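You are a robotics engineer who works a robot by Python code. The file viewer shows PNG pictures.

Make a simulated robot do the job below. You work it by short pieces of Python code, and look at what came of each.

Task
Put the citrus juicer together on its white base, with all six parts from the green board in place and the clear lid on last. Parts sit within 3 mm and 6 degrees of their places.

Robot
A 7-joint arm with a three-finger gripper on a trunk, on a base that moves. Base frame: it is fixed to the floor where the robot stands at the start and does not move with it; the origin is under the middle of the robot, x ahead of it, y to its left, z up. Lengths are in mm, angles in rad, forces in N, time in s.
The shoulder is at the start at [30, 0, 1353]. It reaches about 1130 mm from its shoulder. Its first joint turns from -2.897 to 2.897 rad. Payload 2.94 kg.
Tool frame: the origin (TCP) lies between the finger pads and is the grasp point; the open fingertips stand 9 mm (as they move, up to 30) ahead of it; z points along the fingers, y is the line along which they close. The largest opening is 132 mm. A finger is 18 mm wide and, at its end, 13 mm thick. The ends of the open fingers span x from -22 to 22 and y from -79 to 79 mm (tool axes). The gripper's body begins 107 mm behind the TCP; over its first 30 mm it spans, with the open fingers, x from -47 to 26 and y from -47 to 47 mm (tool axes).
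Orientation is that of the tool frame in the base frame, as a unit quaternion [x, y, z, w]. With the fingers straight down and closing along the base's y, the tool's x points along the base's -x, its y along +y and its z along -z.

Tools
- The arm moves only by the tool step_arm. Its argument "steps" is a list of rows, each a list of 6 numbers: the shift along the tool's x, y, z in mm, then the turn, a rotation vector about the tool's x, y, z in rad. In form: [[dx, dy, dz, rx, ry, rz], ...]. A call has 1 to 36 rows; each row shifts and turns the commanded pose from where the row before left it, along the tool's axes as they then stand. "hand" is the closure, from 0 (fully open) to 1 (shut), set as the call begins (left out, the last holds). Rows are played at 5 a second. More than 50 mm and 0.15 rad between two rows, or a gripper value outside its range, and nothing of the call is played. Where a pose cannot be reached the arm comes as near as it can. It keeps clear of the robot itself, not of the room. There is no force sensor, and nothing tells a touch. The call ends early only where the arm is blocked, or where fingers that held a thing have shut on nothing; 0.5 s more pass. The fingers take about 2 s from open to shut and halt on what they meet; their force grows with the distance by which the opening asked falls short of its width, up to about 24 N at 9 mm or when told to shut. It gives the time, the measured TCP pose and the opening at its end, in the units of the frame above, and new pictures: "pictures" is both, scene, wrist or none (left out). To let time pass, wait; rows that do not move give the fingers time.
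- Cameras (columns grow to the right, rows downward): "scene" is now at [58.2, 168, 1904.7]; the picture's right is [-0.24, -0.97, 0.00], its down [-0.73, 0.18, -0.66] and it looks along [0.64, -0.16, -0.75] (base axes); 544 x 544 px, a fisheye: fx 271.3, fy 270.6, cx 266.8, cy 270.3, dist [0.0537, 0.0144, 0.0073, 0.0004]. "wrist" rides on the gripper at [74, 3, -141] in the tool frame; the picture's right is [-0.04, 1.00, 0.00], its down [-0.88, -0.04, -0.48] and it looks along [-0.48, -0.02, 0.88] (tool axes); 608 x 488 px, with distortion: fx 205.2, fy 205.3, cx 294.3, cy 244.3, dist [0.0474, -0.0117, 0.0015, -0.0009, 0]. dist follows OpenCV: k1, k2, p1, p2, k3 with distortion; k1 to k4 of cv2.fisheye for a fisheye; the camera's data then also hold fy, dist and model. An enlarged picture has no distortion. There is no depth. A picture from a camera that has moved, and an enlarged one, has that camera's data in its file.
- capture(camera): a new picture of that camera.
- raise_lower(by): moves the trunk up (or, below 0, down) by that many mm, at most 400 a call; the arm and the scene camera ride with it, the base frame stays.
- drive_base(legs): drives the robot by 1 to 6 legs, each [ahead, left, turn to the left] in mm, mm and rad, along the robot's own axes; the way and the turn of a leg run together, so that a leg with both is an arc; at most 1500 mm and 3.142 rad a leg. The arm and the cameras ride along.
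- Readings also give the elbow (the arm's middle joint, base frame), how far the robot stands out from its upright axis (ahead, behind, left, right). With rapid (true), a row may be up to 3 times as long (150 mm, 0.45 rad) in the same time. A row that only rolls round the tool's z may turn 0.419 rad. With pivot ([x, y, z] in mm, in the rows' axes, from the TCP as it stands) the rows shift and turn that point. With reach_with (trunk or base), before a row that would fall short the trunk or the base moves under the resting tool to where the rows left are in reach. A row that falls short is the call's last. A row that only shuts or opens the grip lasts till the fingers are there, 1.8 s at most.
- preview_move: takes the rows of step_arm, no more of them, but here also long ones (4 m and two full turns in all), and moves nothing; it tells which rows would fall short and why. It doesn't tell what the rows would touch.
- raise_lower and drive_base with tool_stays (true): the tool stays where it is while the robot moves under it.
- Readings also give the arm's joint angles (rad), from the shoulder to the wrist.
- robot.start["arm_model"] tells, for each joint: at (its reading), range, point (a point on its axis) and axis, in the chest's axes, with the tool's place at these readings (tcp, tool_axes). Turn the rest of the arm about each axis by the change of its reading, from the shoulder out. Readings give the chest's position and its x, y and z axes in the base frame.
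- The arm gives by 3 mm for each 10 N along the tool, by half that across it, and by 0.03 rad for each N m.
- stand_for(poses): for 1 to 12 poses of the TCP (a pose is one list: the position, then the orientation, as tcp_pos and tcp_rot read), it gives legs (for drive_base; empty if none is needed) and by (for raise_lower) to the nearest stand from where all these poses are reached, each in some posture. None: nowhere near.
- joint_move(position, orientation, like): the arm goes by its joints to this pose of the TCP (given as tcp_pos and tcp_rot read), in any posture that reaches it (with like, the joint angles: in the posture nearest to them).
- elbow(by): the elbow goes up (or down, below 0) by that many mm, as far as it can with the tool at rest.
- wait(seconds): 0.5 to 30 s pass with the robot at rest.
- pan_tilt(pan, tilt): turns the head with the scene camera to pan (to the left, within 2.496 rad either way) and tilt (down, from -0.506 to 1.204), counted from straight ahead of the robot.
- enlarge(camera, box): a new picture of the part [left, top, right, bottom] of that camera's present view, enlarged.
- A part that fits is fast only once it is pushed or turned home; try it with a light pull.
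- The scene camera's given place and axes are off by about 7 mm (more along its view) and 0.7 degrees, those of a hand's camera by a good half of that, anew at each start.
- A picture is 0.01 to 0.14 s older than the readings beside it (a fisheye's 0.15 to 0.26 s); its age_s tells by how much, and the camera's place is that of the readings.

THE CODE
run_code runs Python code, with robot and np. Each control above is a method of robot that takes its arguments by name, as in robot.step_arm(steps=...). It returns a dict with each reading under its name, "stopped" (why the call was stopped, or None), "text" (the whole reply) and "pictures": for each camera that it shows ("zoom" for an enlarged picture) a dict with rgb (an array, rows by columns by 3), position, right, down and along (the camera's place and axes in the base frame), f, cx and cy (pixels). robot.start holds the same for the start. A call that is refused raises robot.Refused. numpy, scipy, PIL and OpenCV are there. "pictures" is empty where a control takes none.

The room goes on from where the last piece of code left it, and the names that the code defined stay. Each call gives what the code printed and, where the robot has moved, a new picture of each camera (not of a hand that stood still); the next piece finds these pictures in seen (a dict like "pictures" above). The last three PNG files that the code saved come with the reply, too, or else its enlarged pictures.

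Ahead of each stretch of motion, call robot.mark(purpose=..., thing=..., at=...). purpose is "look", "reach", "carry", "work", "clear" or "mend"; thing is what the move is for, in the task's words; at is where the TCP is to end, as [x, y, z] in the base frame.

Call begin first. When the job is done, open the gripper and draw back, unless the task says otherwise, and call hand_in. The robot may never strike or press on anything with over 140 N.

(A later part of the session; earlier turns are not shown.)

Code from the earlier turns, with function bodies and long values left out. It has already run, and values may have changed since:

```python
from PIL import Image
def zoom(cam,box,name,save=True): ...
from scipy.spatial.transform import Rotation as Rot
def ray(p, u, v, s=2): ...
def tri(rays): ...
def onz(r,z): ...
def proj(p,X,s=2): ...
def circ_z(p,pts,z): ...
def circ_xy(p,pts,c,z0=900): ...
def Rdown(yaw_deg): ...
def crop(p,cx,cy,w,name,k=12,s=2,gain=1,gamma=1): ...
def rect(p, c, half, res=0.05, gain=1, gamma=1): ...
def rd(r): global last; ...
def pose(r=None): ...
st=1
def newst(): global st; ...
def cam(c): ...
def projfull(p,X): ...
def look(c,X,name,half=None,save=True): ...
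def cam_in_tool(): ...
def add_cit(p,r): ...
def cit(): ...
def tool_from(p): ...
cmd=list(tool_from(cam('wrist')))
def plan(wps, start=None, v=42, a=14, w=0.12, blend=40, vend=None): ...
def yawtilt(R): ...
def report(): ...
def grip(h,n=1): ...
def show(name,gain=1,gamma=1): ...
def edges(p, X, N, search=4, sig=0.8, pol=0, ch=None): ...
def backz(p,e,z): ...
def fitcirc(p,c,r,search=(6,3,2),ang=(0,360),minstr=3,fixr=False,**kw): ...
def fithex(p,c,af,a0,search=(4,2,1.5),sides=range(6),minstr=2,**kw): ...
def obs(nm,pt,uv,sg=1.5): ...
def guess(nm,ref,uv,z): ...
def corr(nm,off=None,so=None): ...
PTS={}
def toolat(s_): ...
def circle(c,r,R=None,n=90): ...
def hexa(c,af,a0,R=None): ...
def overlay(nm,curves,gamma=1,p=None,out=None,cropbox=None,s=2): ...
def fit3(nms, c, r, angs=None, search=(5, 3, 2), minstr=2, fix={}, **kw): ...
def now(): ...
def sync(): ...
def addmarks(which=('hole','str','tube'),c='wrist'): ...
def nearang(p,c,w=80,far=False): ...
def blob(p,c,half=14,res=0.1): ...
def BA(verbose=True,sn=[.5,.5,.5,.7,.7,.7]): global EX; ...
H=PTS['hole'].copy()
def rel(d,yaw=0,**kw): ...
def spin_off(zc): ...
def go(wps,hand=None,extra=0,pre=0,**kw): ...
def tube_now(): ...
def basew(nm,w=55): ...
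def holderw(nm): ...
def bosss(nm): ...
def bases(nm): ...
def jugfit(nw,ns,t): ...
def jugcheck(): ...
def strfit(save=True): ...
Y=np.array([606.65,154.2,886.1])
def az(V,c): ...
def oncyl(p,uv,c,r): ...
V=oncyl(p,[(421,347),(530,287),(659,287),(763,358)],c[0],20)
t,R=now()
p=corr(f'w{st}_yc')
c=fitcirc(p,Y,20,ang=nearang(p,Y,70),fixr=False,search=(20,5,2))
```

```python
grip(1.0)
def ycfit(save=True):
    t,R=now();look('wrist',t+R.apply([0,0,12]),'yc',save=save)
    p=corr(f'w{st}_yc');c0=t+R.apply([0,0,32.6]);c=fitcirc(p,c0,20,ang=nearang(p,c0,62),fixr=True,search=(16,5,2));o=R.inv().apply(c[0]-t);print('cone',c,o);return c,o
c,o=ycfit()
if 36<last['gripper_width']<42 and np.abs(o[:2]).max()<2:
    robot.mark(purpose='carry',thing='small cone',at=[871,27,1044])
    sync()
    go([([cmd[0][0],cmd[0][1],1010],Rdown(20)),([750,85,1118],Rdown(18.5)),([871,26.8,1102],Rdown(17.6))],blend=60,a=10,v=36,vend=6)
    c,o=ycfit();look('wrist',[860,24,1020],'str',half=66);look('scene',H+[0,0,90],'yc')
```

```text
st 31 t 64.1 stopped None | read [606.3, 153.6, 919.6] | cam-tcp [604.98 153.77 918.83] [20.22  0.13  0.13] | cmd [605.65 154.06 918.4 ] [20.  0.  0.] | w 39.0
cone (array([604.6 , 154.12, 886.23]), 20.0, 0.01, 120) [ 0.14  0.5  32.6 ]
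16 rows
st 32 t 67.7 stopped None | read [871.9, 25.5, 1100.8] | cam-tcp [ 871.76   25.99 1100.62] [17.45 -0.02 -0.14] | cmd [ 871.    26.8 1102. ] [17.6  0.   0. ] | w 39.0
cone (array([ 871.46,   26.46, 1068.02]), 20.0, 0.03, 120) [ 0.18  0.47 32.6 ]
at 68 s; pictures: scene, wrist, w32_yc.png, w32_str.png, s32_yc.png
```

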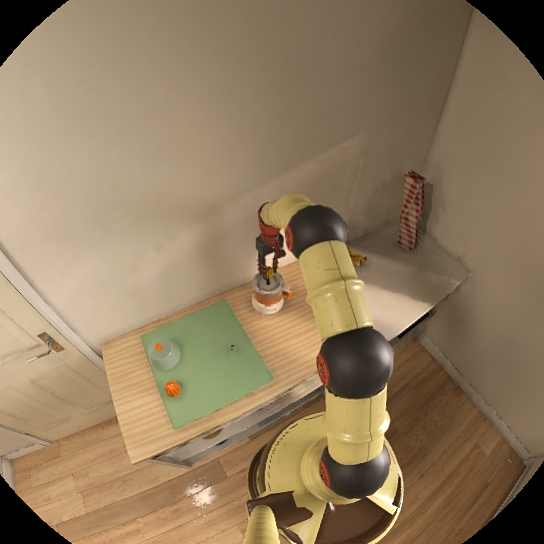

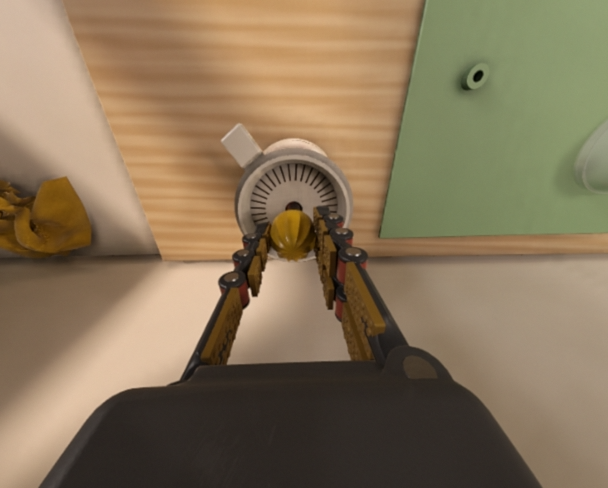

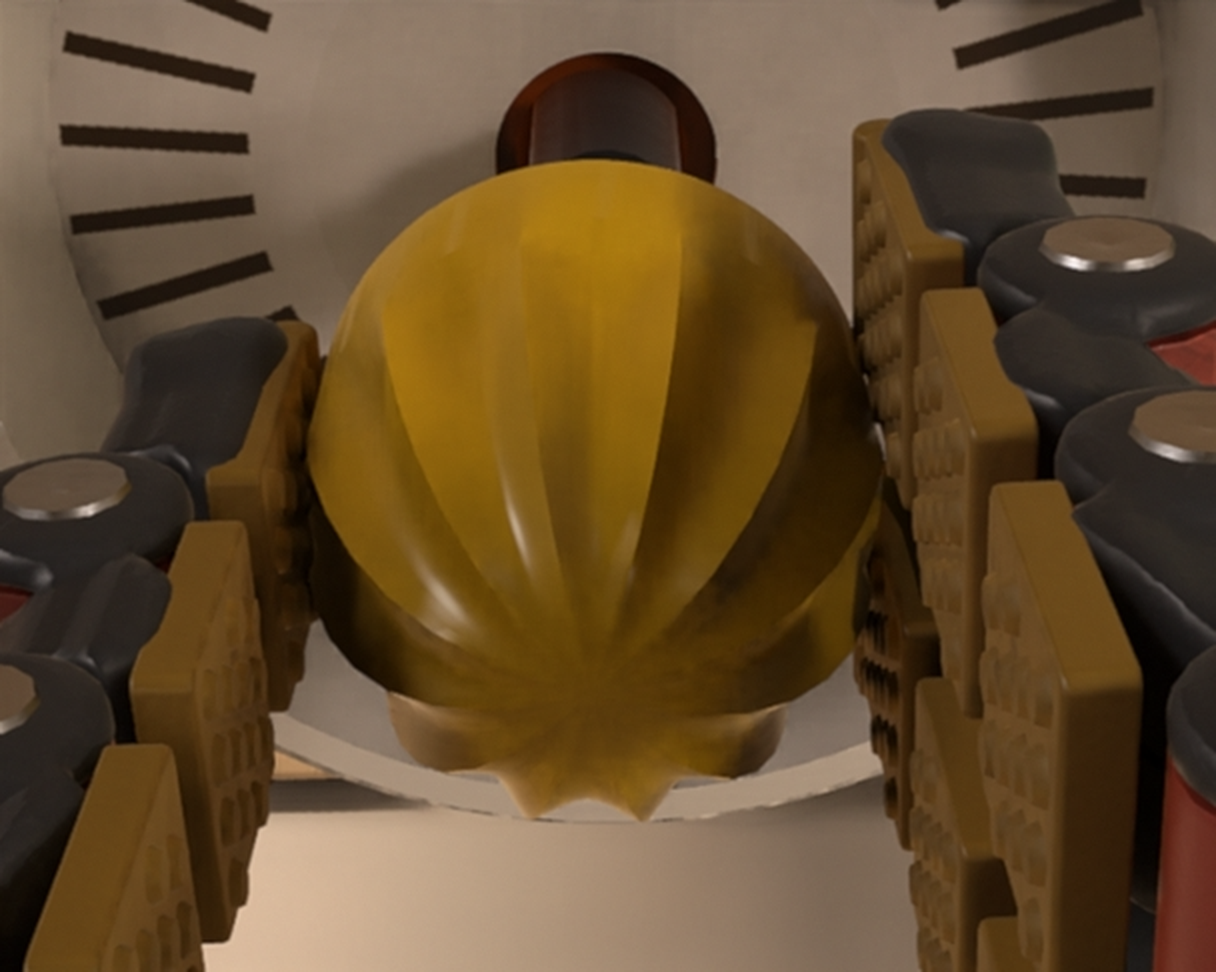

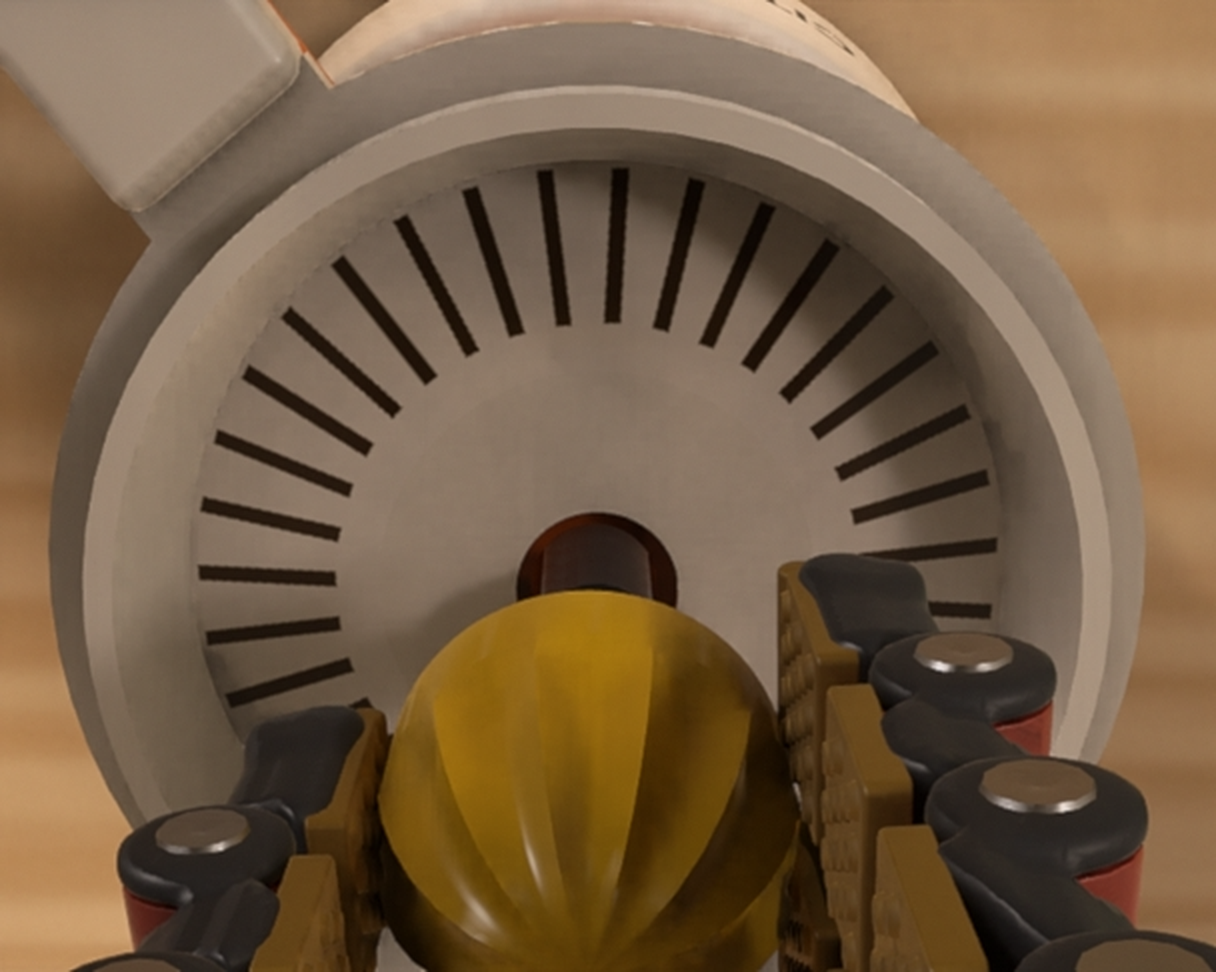

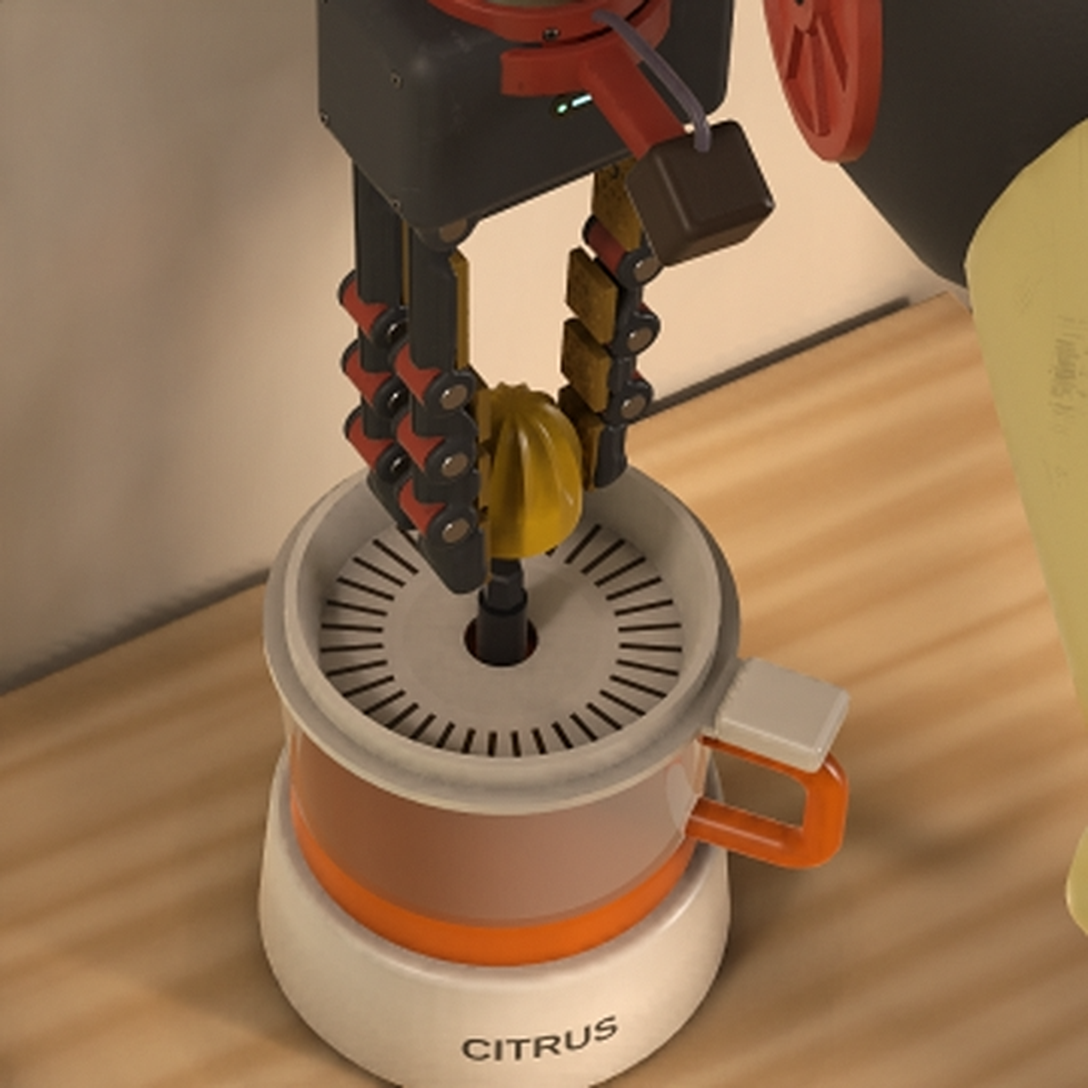

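```python
t,R=now();p=corr('w32_str');q=corr('s32_yc');p2=corr('w32_yc')
print('rim in',fit3(['w32_str','s32_yc','w28_str','s28_str'],[871.3,27,1029],57.4,[nearang(p,H,100),nearang(q,H,90),(0,360),(0,360)],search=(5,3,2),minstr=1))
print('hole',fit3(['w32_yc','s32_yc','w28_str','s28_str'],[871.3,27,1008.8],10.4,['near']*4,search=(5,3,2),minstr=3))
ZR=1029.2
print('rim w',fitcirc(p,[871.3,27,ZR],57.4,ang=nearang(p,H,100),minstr=1),'out',fitcirc(p,[871.3,27,ZR],60.6,ang=nearang(p,H,100),minstr=1))
print('hole w',fitcirc(p2,[871.3,27,1008.8],10.4,ang=nearang(p2,H,85)))
E=backz(p2,[(530,155),(680,160)],1011);print('shaft edges',E,E.mean(0))
E=backz(p2,[(605,149)],1028)[0];d=E-p2['position'];d=d[:2]/np.linalg.norm(d[:2]);print('shoulder centre',E[:2]+6.95*d)
p3=corr('w28_str');q3=corr('s28_str')
top=tri([ray(p3,602,612),ray(q3,515,490)]);print('top28',top,'hole28',fit3(['w28_str','s28_str'],[871.3,27,1008.8],10.4,['near']*2,search=(5,3,2),minstr=3),'shoulder28',tri([ray(p3,599.5,540),ray(q3,515,524)]))
print('rim s',fitcirc(q,[871.3,27,ZR],57.4,ang=nearang(q,H,90),minstr=1,search=(3,2)))
for z in(1067,1068,1069,1070):
    a=nearang(q,t);print('cone s',fitcirc(q,[871.5-(z-1068)*.8,26.5,z],20,ang=(a[0]+60,a[1]),fixr=True,search=(4,2),pol=0))
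V=oncyl(p2,[(383,318),(522,238),(682,240),(815,325)],c[0],20);print(az(V,c[0])%30,V[:,2])
```

```text
rim in (array([ 871.3 ,   27.28, 1029.64,   57.21]), 0.166, [97, 93, 53, 93])
hole (array([ 870.8 ,   27.31, 1010.33,   10.3 ]), 0.053, [100, 100, 25, 100])
rim w (array([ 871.15,   27.39, 1029.2 ]), 57.03, 0.02, 118) out (array([ 870.68,   27.26, 1029.2 ]), 60.29, 0.14, 119)
hole w (array([ 871.3 ,   27.46, 1008.8 ]), 10.36, 0.01, 120)
shaft edges [[ 871.82   20.36 1011.  ]
 [ 868.75   33.89 1011.  ]] [ 870.28   27.13 1011.  ]
shoulder centre [870.74  27.25]
top28 (array([ 871.35,   26.84, 1039.4 ]), [0.79, 0.79]) hole28 (array([ 872.63,   26.82, 1008.15,   10.32]), 0.053, [25, 100]) shoulder28 (array([ 871.2 ,   26.72, 1025.26]), [0.51, 0.51])
rim s (array([ 871.28,   27.13, 1029.2 ]), 57.14, 0.06, 112)
cone s (array([ 871.73,   26.06, 1067.  ]), 20.0, 0.06, 117)
cone s (array([ 870.91,   26.3 , 1068.  ]), 20.0, 0.06, 117)
cone s (array([ 870.1 ,   26.53, 1069.  ]), 20.0, 0.06, 117)
cone s (array([ 869.28,   26.78, 1070.  ]), 20.0, 0.06, 117)
[27.86 27.98 27.77 27.63] [1083.94 1082.19 1081.63 1082.69]
at 68 s; pictures: none, as the robot has not moved
```

```python
def rimrel(save=False):
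    t,R=now();k=(t[2]+141-ZR);hf=int(np.clip(66*212/k,50,110))
    look('wrist',np.r_[np.array([871.3,27.2])+R.apply([16,0,0])[:2],1020],'str',half=hf,save=save);p=corr(f'w{st}_str')
    best=None
    for dx in(-1.5,0,1.5):
        for dy in(-1.5,0,1.5):
            try: f=fitcirc(p,[871.3+dx,27.2+dy,ZR],57.1,ang=nearang(p,H,95),minstr=0.7,search=(6,4,2,2))
            except Exception: continue
            sc=f[2]+abs(f[1]-57.1)*0.05+(120-f[3])*0.003
            if best is None or sc<best[0]: best=(sc,f)
    f=best[1];cc=p['position']+(f[0]-p['position'])*57.1/f[1]
    print('rim fit',f,'tcp-rim',t-cc);return t-cc
r32=rimrel()
c0=cmd[0].copy();R0=cmd[1];Z32=c0[2]
go([(c0+[-0.3,0.85,-8],R0),(c0+[-0.3,0.85,-31.5],R0)],a=4,v=9,blend=3,vend=1.5)
r=rimrel();c,o=ycfit();look('scene',H+[0,0,70],'yc');print('asked',cmd[0][2]-Z32,'got',r-r32)
```

```text
rim fit (array([ 871.12,   27.41, 1029.2 ]), 57.02, 0.02, 117) tcp-rim [ 0.54 -1.46 71.71]
8 rows
st 33 t 69.5 stopped None | read [871.7, 27.0, 1072.3] | cam-tcp [ 871.34   26.08 1072.2 ] [17.5  -0.17 -0.11] | cmd [ 870.7    27.65 1070.5 ] [17.6  0.   0. ] | w 39.0
rim fit (array([ 871.31,   26.22, 1029.2 ]), 57.38, 0.02, 119) tcp-rim [ 0.4  -0.05 42.1 ]
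cone (array([ 871.1 ,   26.52, 1039.6 ]), 20.0, 0.02, 120) [ 0.21  0.46 32.6 ]
asked -31.5 got [ -0.14   1.4  -29.61]
at 69 s; pictures: scene, wrist, w33_yc.png, s33_yc.png
```

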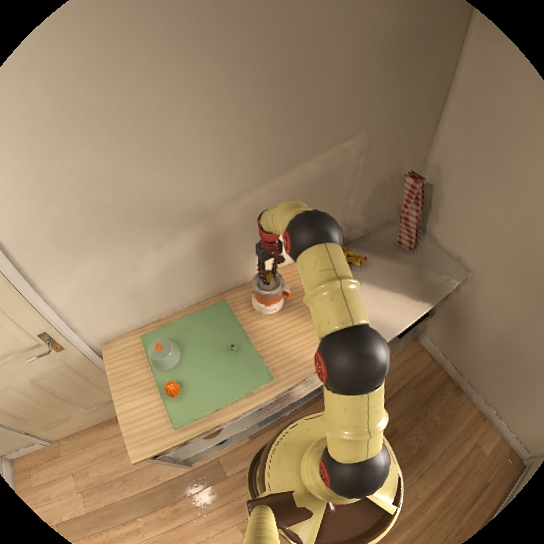

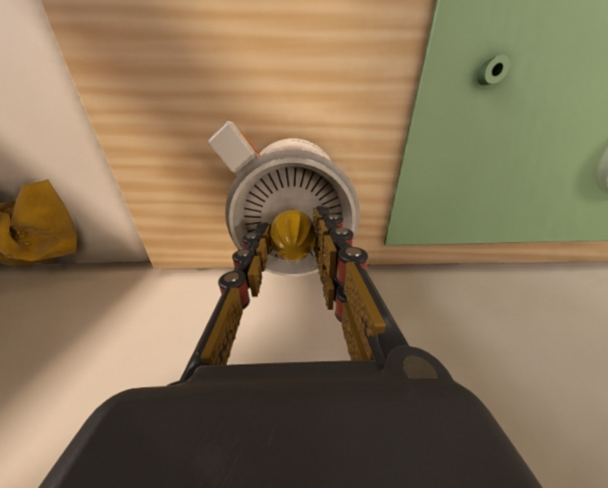

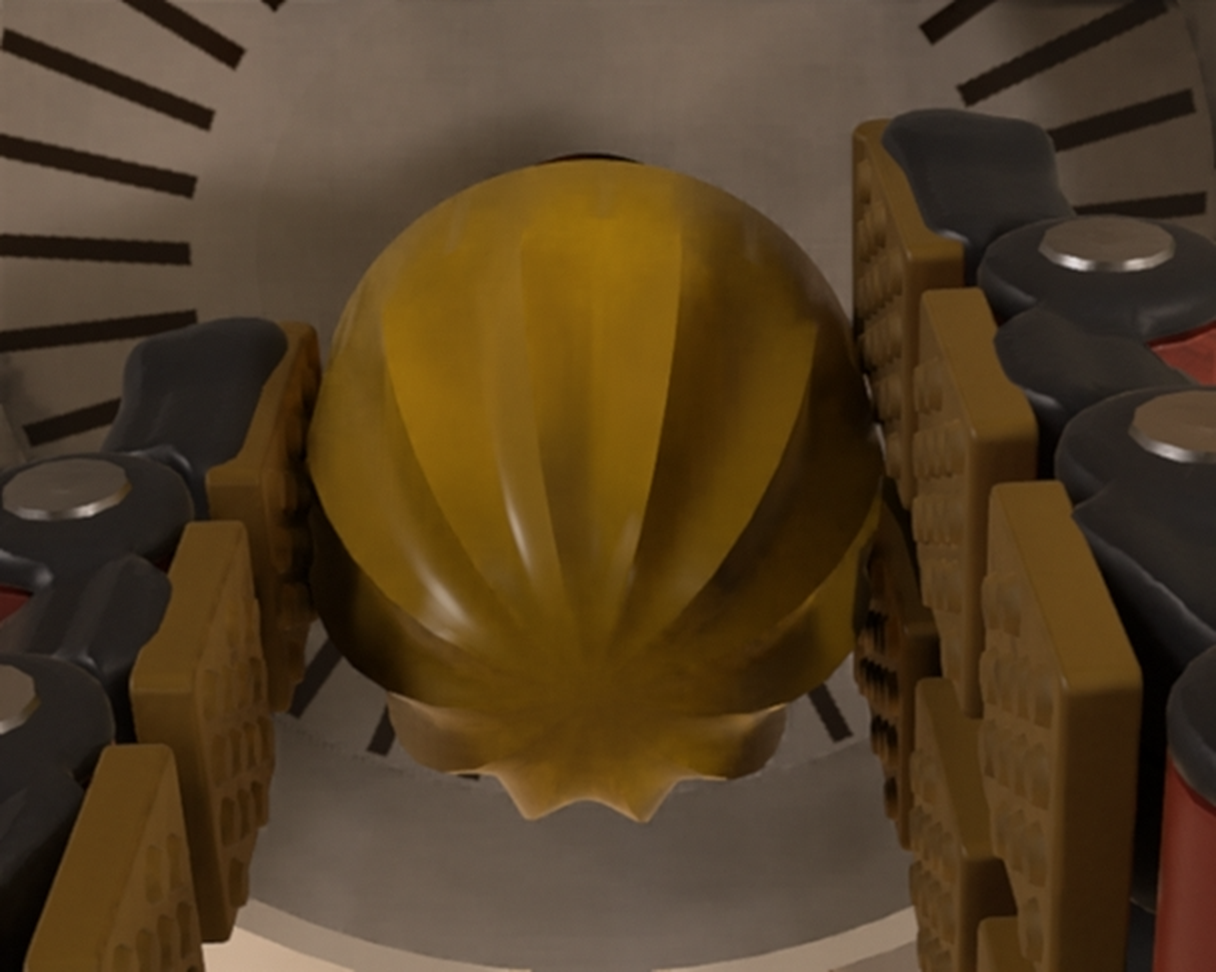

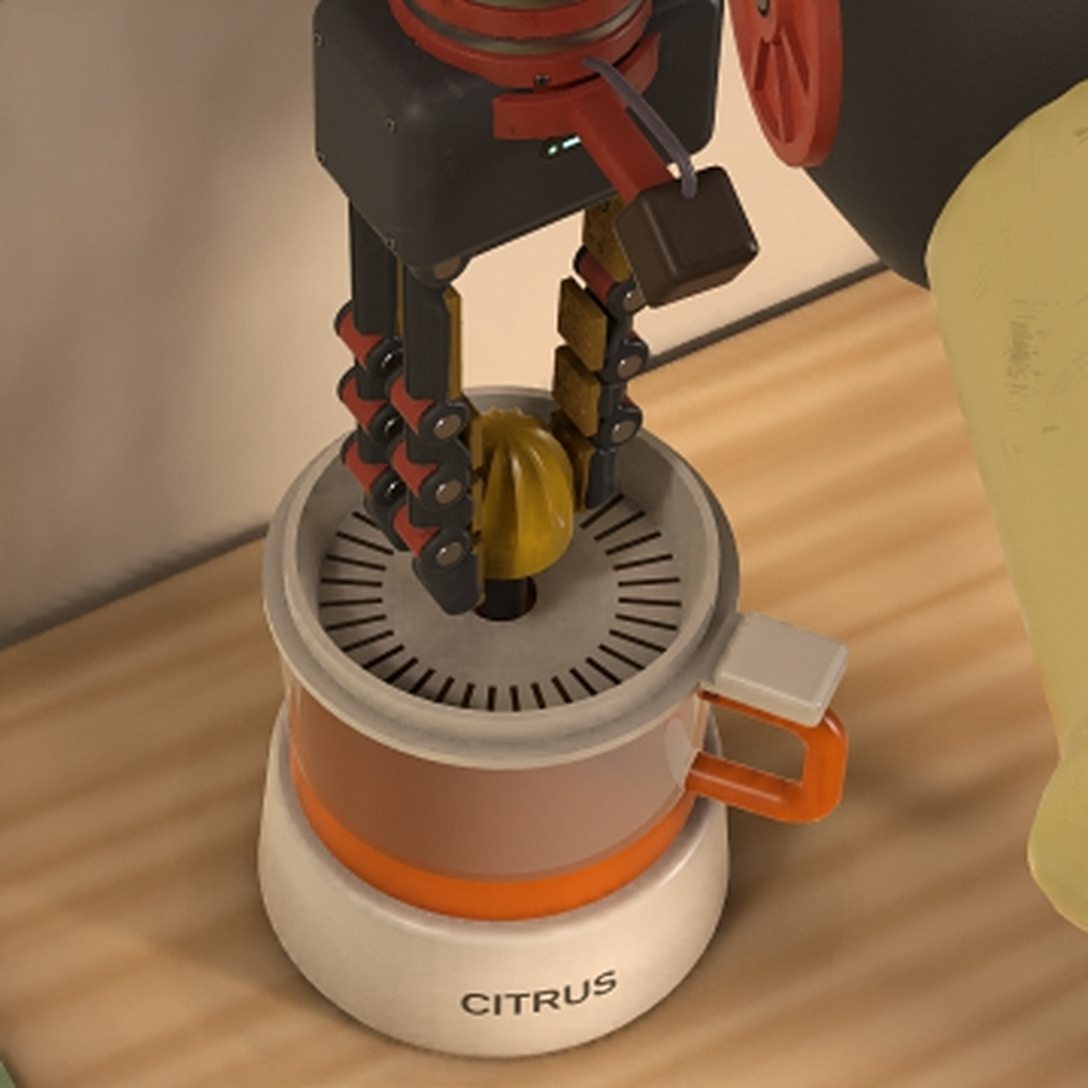

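```python
rel([-0.3,-0.4,-3],a=2,v=3)
r=rimrel();c,o=ycfit(False);print('asked',cmd[0][2]-Z32,'got',r-r32)
```

```text
3 rows
st 34 t 70.2 stopped None | read [871.5, 26.5, 1072.2] | cam-tcp [ 870.94   26.75 1072.72] [17.58 -0.27 -0.18] | cmd [ 870.4    27.25 1067.5 ] [17.6  0.   0. ] | w 39.0
rim fit (array([ 871.34,   27.48, 1029.2 ]), 57.59, 0.02, 119) tcp-rim [ 0.26 -0.56 41.95]
cone (array([ 870.75,   27.24, 1040.12]), 20.0, 0.02, 120) [ 0.22  0.47 32.6 ]
asked -34.5 got [ -0.27   0.9  -29.76]
at 70 s; pictures: scene, wrist, 265_zoom.png, 266_zoom.png
```

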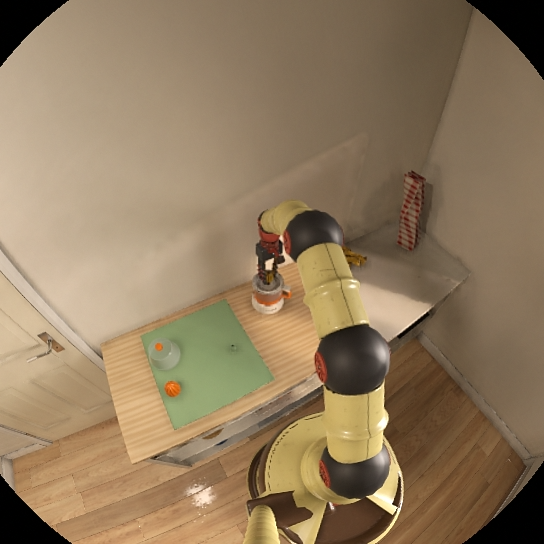

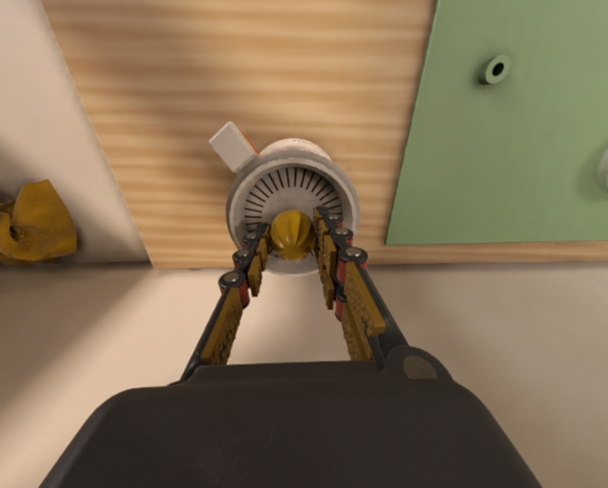

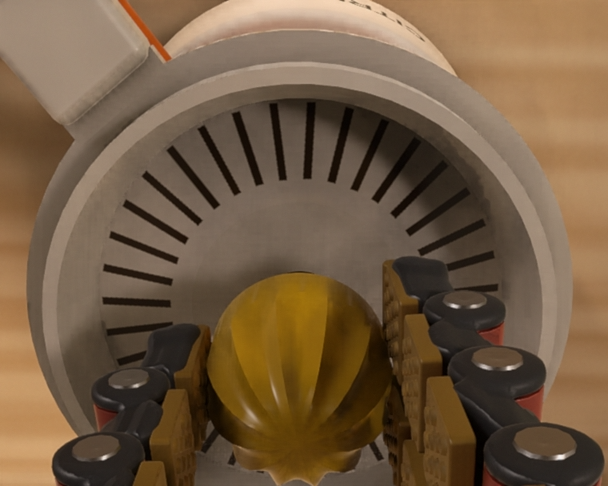

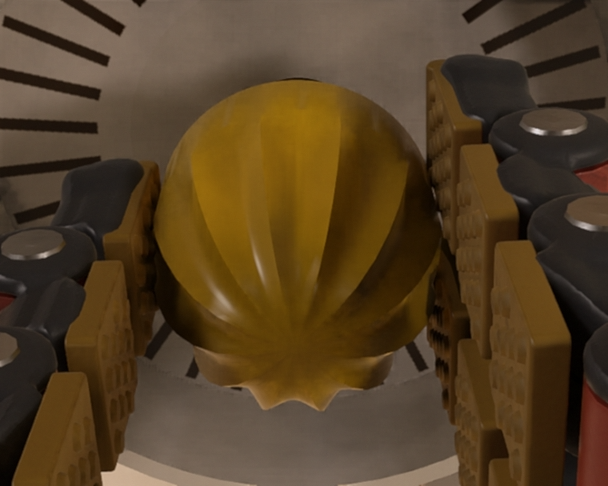

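```python
robot.mark(purpose='work',thing='small cone',at=[871,27,1060])
c0=cmd[0].copy();R0=cmd[1];R1=Rot.from_euler('z',30,degrees=True)*R0
sh=R0.apply([0.22,0.47,0])-R1.apply([0.22,0.47,0])
rows=plan([(c0+[0,0,7],R0)],a=5,v=6)+plan([(c0+sh+[0,0,7],R1)],start=(c0+[0,0,7],R0),a=20,v=42,w=0.13)
def play(rows,pos,R,hand=None):
    args=dict(steps=rows)
    if hand is not None: args['hand']=hand
    r=rd(robot.step_arm(**args));cmd[0]=np.array(pos,float);cmd[1]=R
    newst();add_cit(cam('wrist'),r);print(len(rows),'rows');report()
play(rows,c0+sh+[0,0,7],R1)
r=rimrel();t,R=now();off=(r+R.apply([0.22,0.47,32.6]))[:2]-[-0.25,-0.1];print('cone off spindle',off,'z',r[2]-41.95)
if np.abs(off).max()<2.5:
    c0=cmd[0].copy()
    go([(c0+[-off[0],-off[1],-1],R1),(c0+[-off[0],-off[1],-7.5],R1)],a=2,v=3,blend=0.5)
    r=rimrel(True);c,o=ycfit(False);print('asked',cmd[0][2]-Z32,'got',r-r32)
```

```text
9 rows
st 35 t 72.5 stopped None | read [871.6, 25.9, 1073.9] | cam-tcp [ 870.45   25.35 1073.25] [47.35  0.08 -0.31] | cmd [ 870.54   27.48 1074.5 ] [47.6  0.   0. ] | w 39.0
rim fit (array([ 870.56,   25.58, 1029.2 ]), 56.87, 0.02, 120) tcp-rim [-0.34 -0.45 44.8 ]
cone off spindle [-0.62 -0.02] z 2.853885165122435
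4 rows
st 36 t 73.5 stopped None | read [870.7, 26.0, 1066.6] | cam-tcp [ 871.91   26.21 1066.67] [47.29  0.06 -0.31] | cmd [ 871.17   27.49 1067.  ] [47.6  0.   0. ] | w 39.0
rim fit (array([ 871.44,   26.63, 1029.2 ]), 56.9, 0.02, 118) tcp-rim [ 0.27 -0.62 38.1 ]
cone (array([ 871.4 ,   26.54, 1034.07]), 20.0, 0.01, 120) [ 0.21  0.45 32.6 ]
asked -35.0 got [ -0.27   0.84 -33.62]
at 74 s; pictures: scene, wrist, w36_str.png
```

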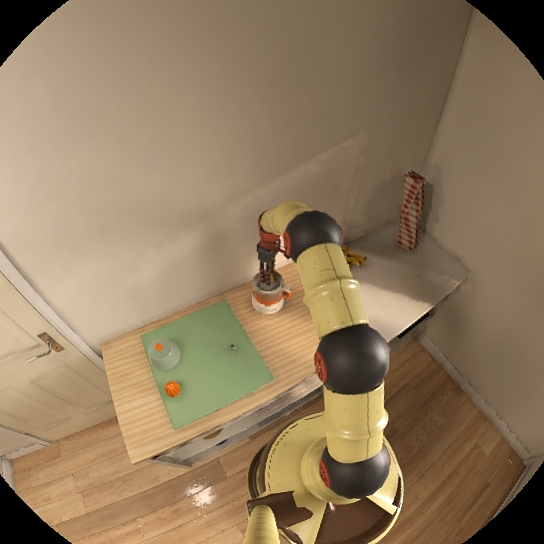

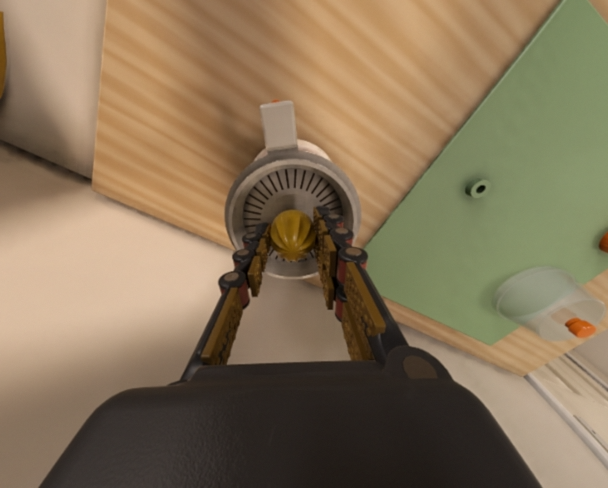

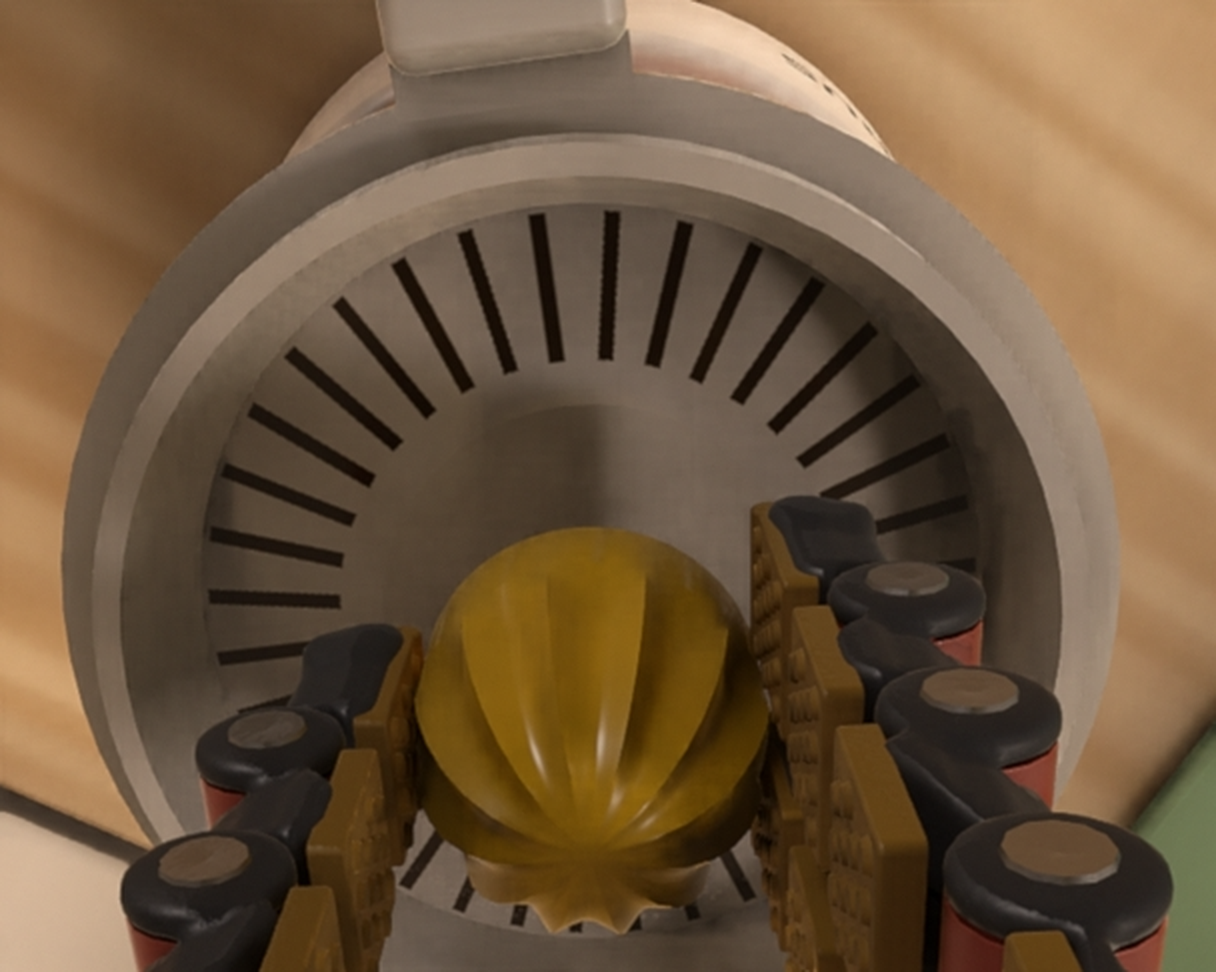

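```python
rel([0,0,-11.5],a=3,v=4,vend=1.5)
r=rimrel();c,o=ycfit(False);print('asked',cmd[0][2]-Z32,'got',r-r32,'cone bottom z',ZR+r[2]-32.6);look('scene',H+[0,0,70],'yc');
```

```text
5 rows
st 37 t 74.7 stopped None | read [871.3, 27.1, 1060.3] | cam-tcp [ 871.81   25.32 1060.41] [47.21 -0.12 -0.29] | cmd [ 871.17   27.49 1055.5 ] [47.6  0.   0. ] | w 39.0
rim fit (array([ 871.2,   25.6, 1029.2]), 57.23, 0.02, 120) tcp-rim [ 0.74 -0.15 30.82]
cone (array([ 871.39,   25.57, 1027.81]), 20.0, 0.02, 120) [ 0.27  0.41 32.6 ]
asked -46.5 got [  0.2    1.31 -40.9 ] cone bottom z 1027.4185777753728
at 75 s; pictures: scene, wrist, s37_yc.png
```

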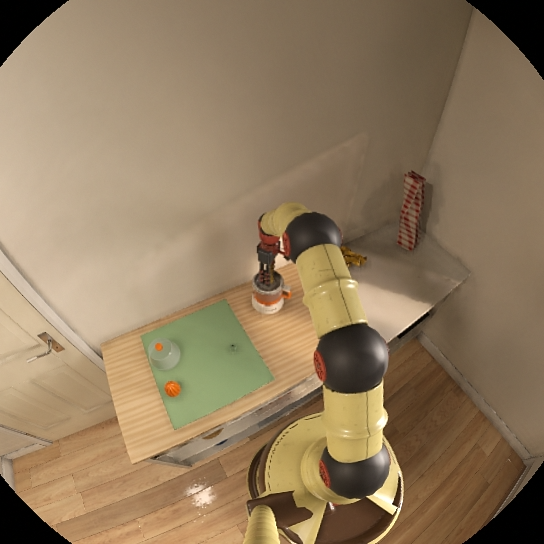

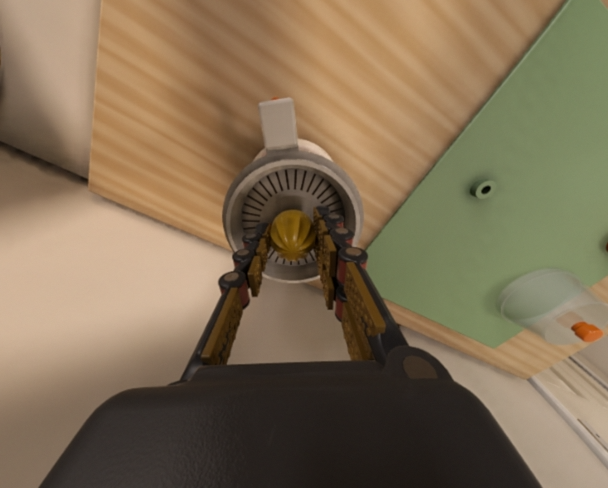

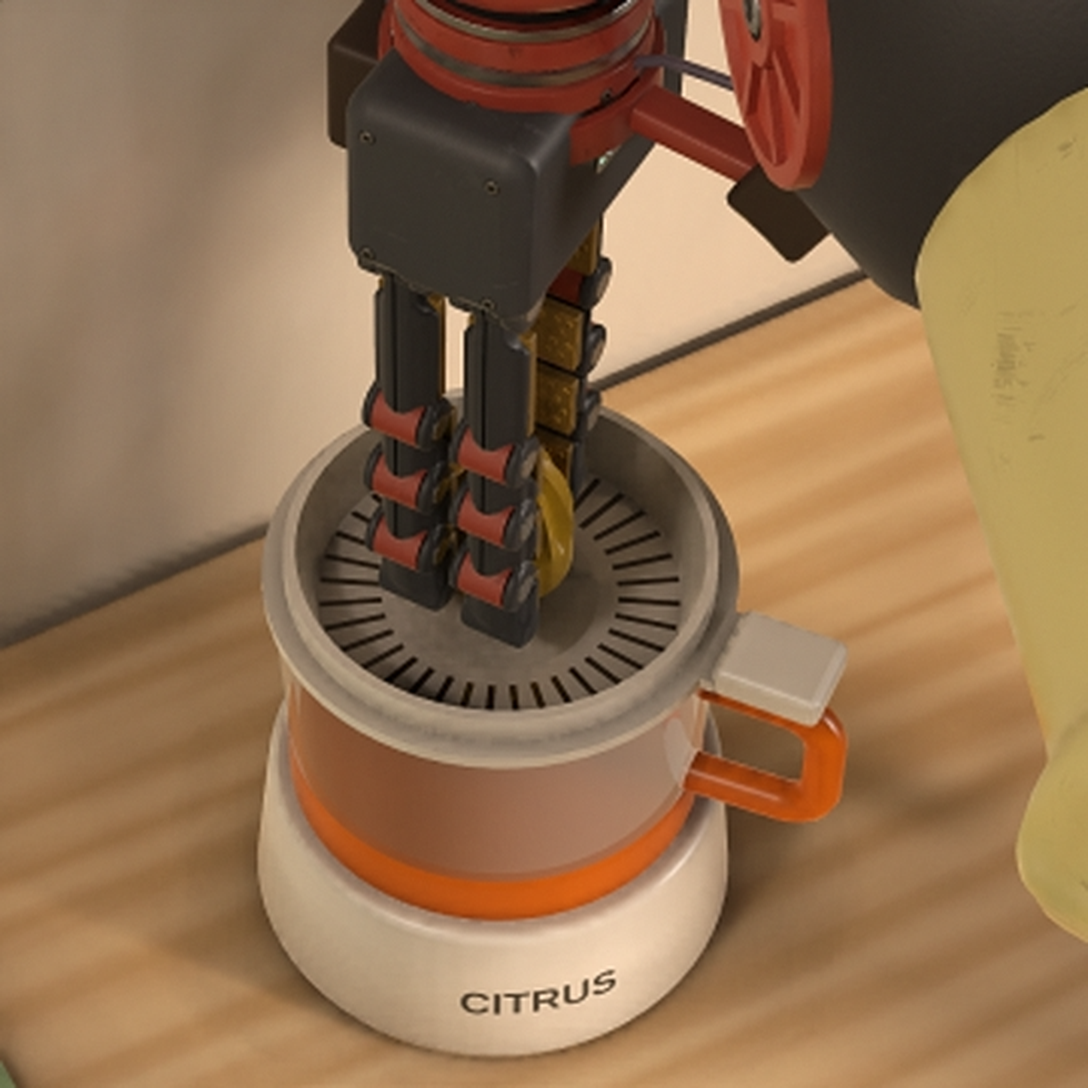

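```python
robot.mark(purpose='clear',thing='small cone',at=[871,27,1125])
rel([0,0,4.0],hand=0.56,extra=3)
if last['gripper_width']>50:
    rel([0,0,66],a=12,v=30)
look('scene',H+[0,0,70],'yc');look('wrist',[871,27,1040],'yc')
O=PTS['oc'].copy()
look('wrist',[540,480,910],'oc',save=False);look('scene',[600,490,910],'oc',save=False)
print('bottom',fit3(['w2_oc','s1_lid','s_lid','w25_oc',f's{st}_oc'],[O[0],O[1],886.1],29.5,['near']*5,search=(12,6,3,2)))
print('small cone',fit3([f'w{st}_yc',f's{st}_yc'],[871.3,27,1027.5],20,['near']*2,search=(10,4,2)))
```

```text
5 rows
st 38 t 75.8 stopped None | read [871.3, 27.1, 1059.8] | cam-tcp [ 871.78   25.47 1060.03] [47.4  -0.1  -0.22] | cmd [ 871.17   27.49 1059.5 ] [47.6  0.   0. ] | w 57.9
5 rows
st 39 t 77.2 stopped None | read [872.1, 26.5, 1125.2] | cam-tcp [ 872.6    26.71 1126.3 ] [47.42 -0.17 -0.27] | cmd [ 871.17   27.49 1125.5 ] [47.6  0.   0. ] | w 57.9
bottom (array([540.34, 479.63, 886.29,  29.23]), 0.135, [100, 100, 100, 96, 100])
small cone (array([ 872.58,   27.1 , 1026.21,   19.4 ]), 0.142, [87, 100])
at 77 s; pictures: scene, wrist, s39_yc.png, w39_yc.png
```

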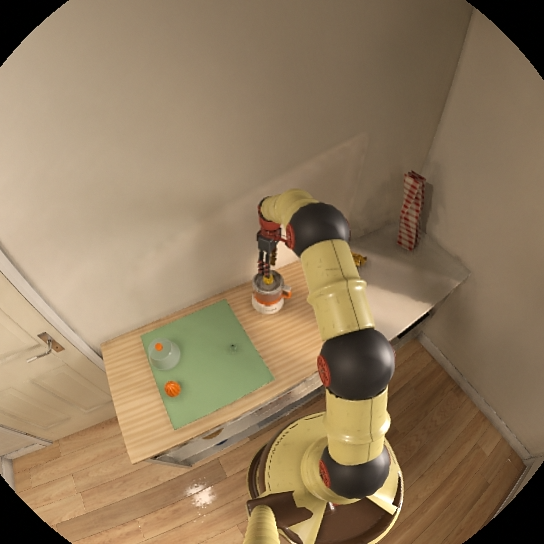

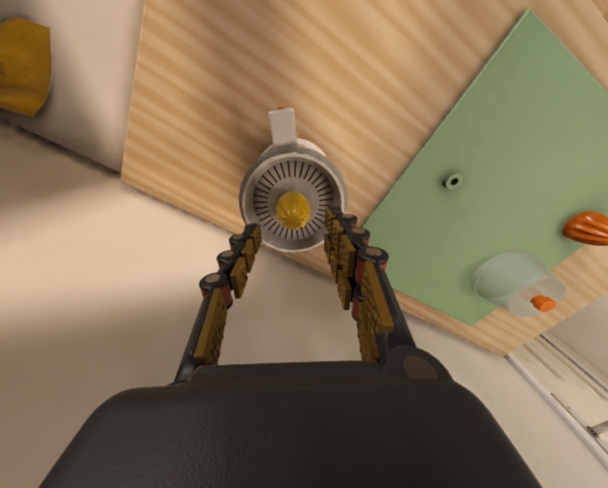

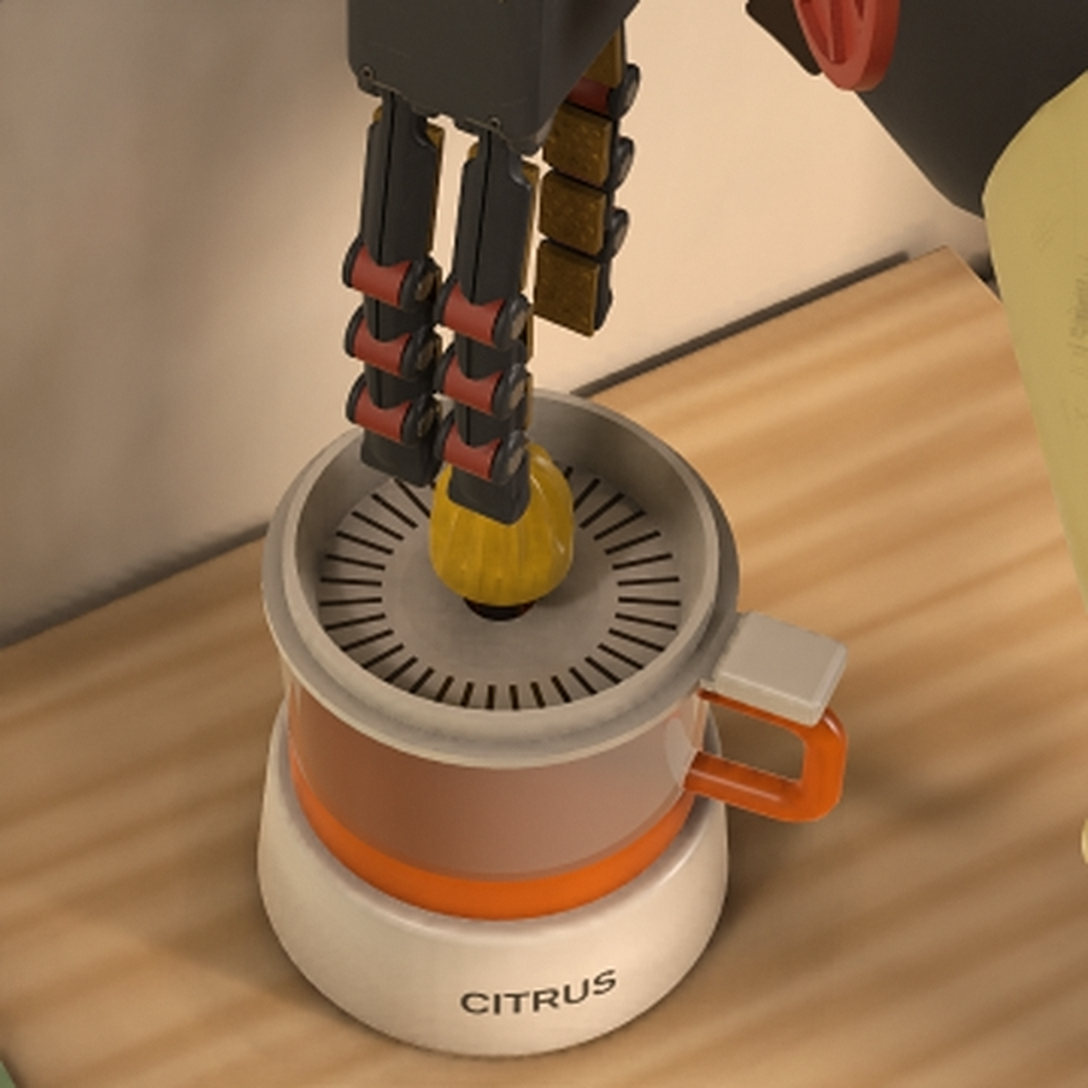

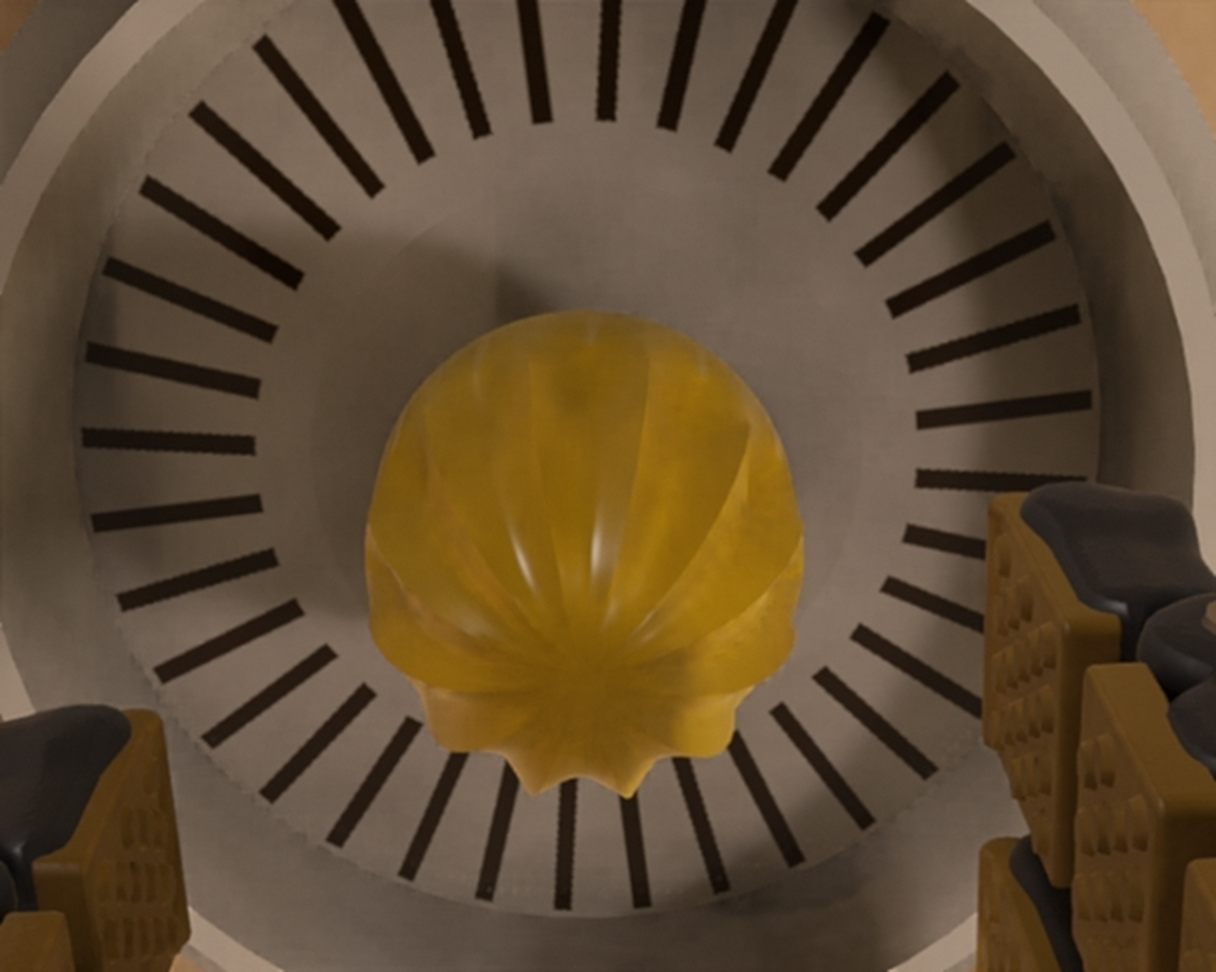

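```python
O=np.array([540.3,479.6,886.2])
V=oncyl(corr('w2_oc'),[(150,621),(185,471),(285,299)],O,29.2);print(az(V,O)%30,V[:,2])
r=rimrel();p=corr('w39_yc');t,R=now();zc=t[2]-r[2]-1.8;f=fitcirc(p,[872,27,zc],20,ang=nearang(p,H,65),fixr=True,search=(12,4,2));YC_RIM=(f[0]-(t-r));print('small cone - rim',YC_RIM,f)
V=oncyl(p,[(527,360),(648,362),(750,428)],f[0],20);print(az(V,f[0])%30,V[:,2])
robot.mark(purpose='reach',thing='large cone',at=[540.3,479.6,917.5])
sync()
go([([600,400,1095],Rdown(40)),([O[0],O[1],1035],Rdown(38)),([O[0],O[1],988],Rdown(38))],blend=35,a=12,v=40,vend=7,hand=0.40)
t,R=now();look('wrist',O+[0,0,28],'oc')
p=corr(f'w{st}_oc');c=fitcirc(p,O,29.2,ang=nearang(p,O,70),search=(22,6,2));print(c,R.inv().apply(c[0]-t))
```

```text
[11.44 12.13 11.79] [900.24 903.16 904.31]
rim fit (array([ 872.63,   27.65, 1029.2 ]), 57.48, 0.01, 116) tcp-rim [ 0.35 -0.57 95.53]
small cone - rim [ 0.31  0.03 -1.8 ] (array([ 872.57,   27.31, 1028.97]), 20.0, 0.03, 120)
[28.75 28.39 28.03] [1043.73 1043.56 1044.74]
20 rows
st 40 t 81.7 stopped None | read [538.8, 478.4, 987.1] | cam-tcp [538.91 478.43 987.17] [38.15  0.31 -0.13] | cmd [540.3 479.6 988. ] [38.  0.  0.] | w 78.7
(array([539.8 , 479.54, 886.2 ]), 28.92, 0.01, 120) [ -1.67  -0.19 100.97]
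at 82 s; pictures: scene, wrist, w40_oc.png
```

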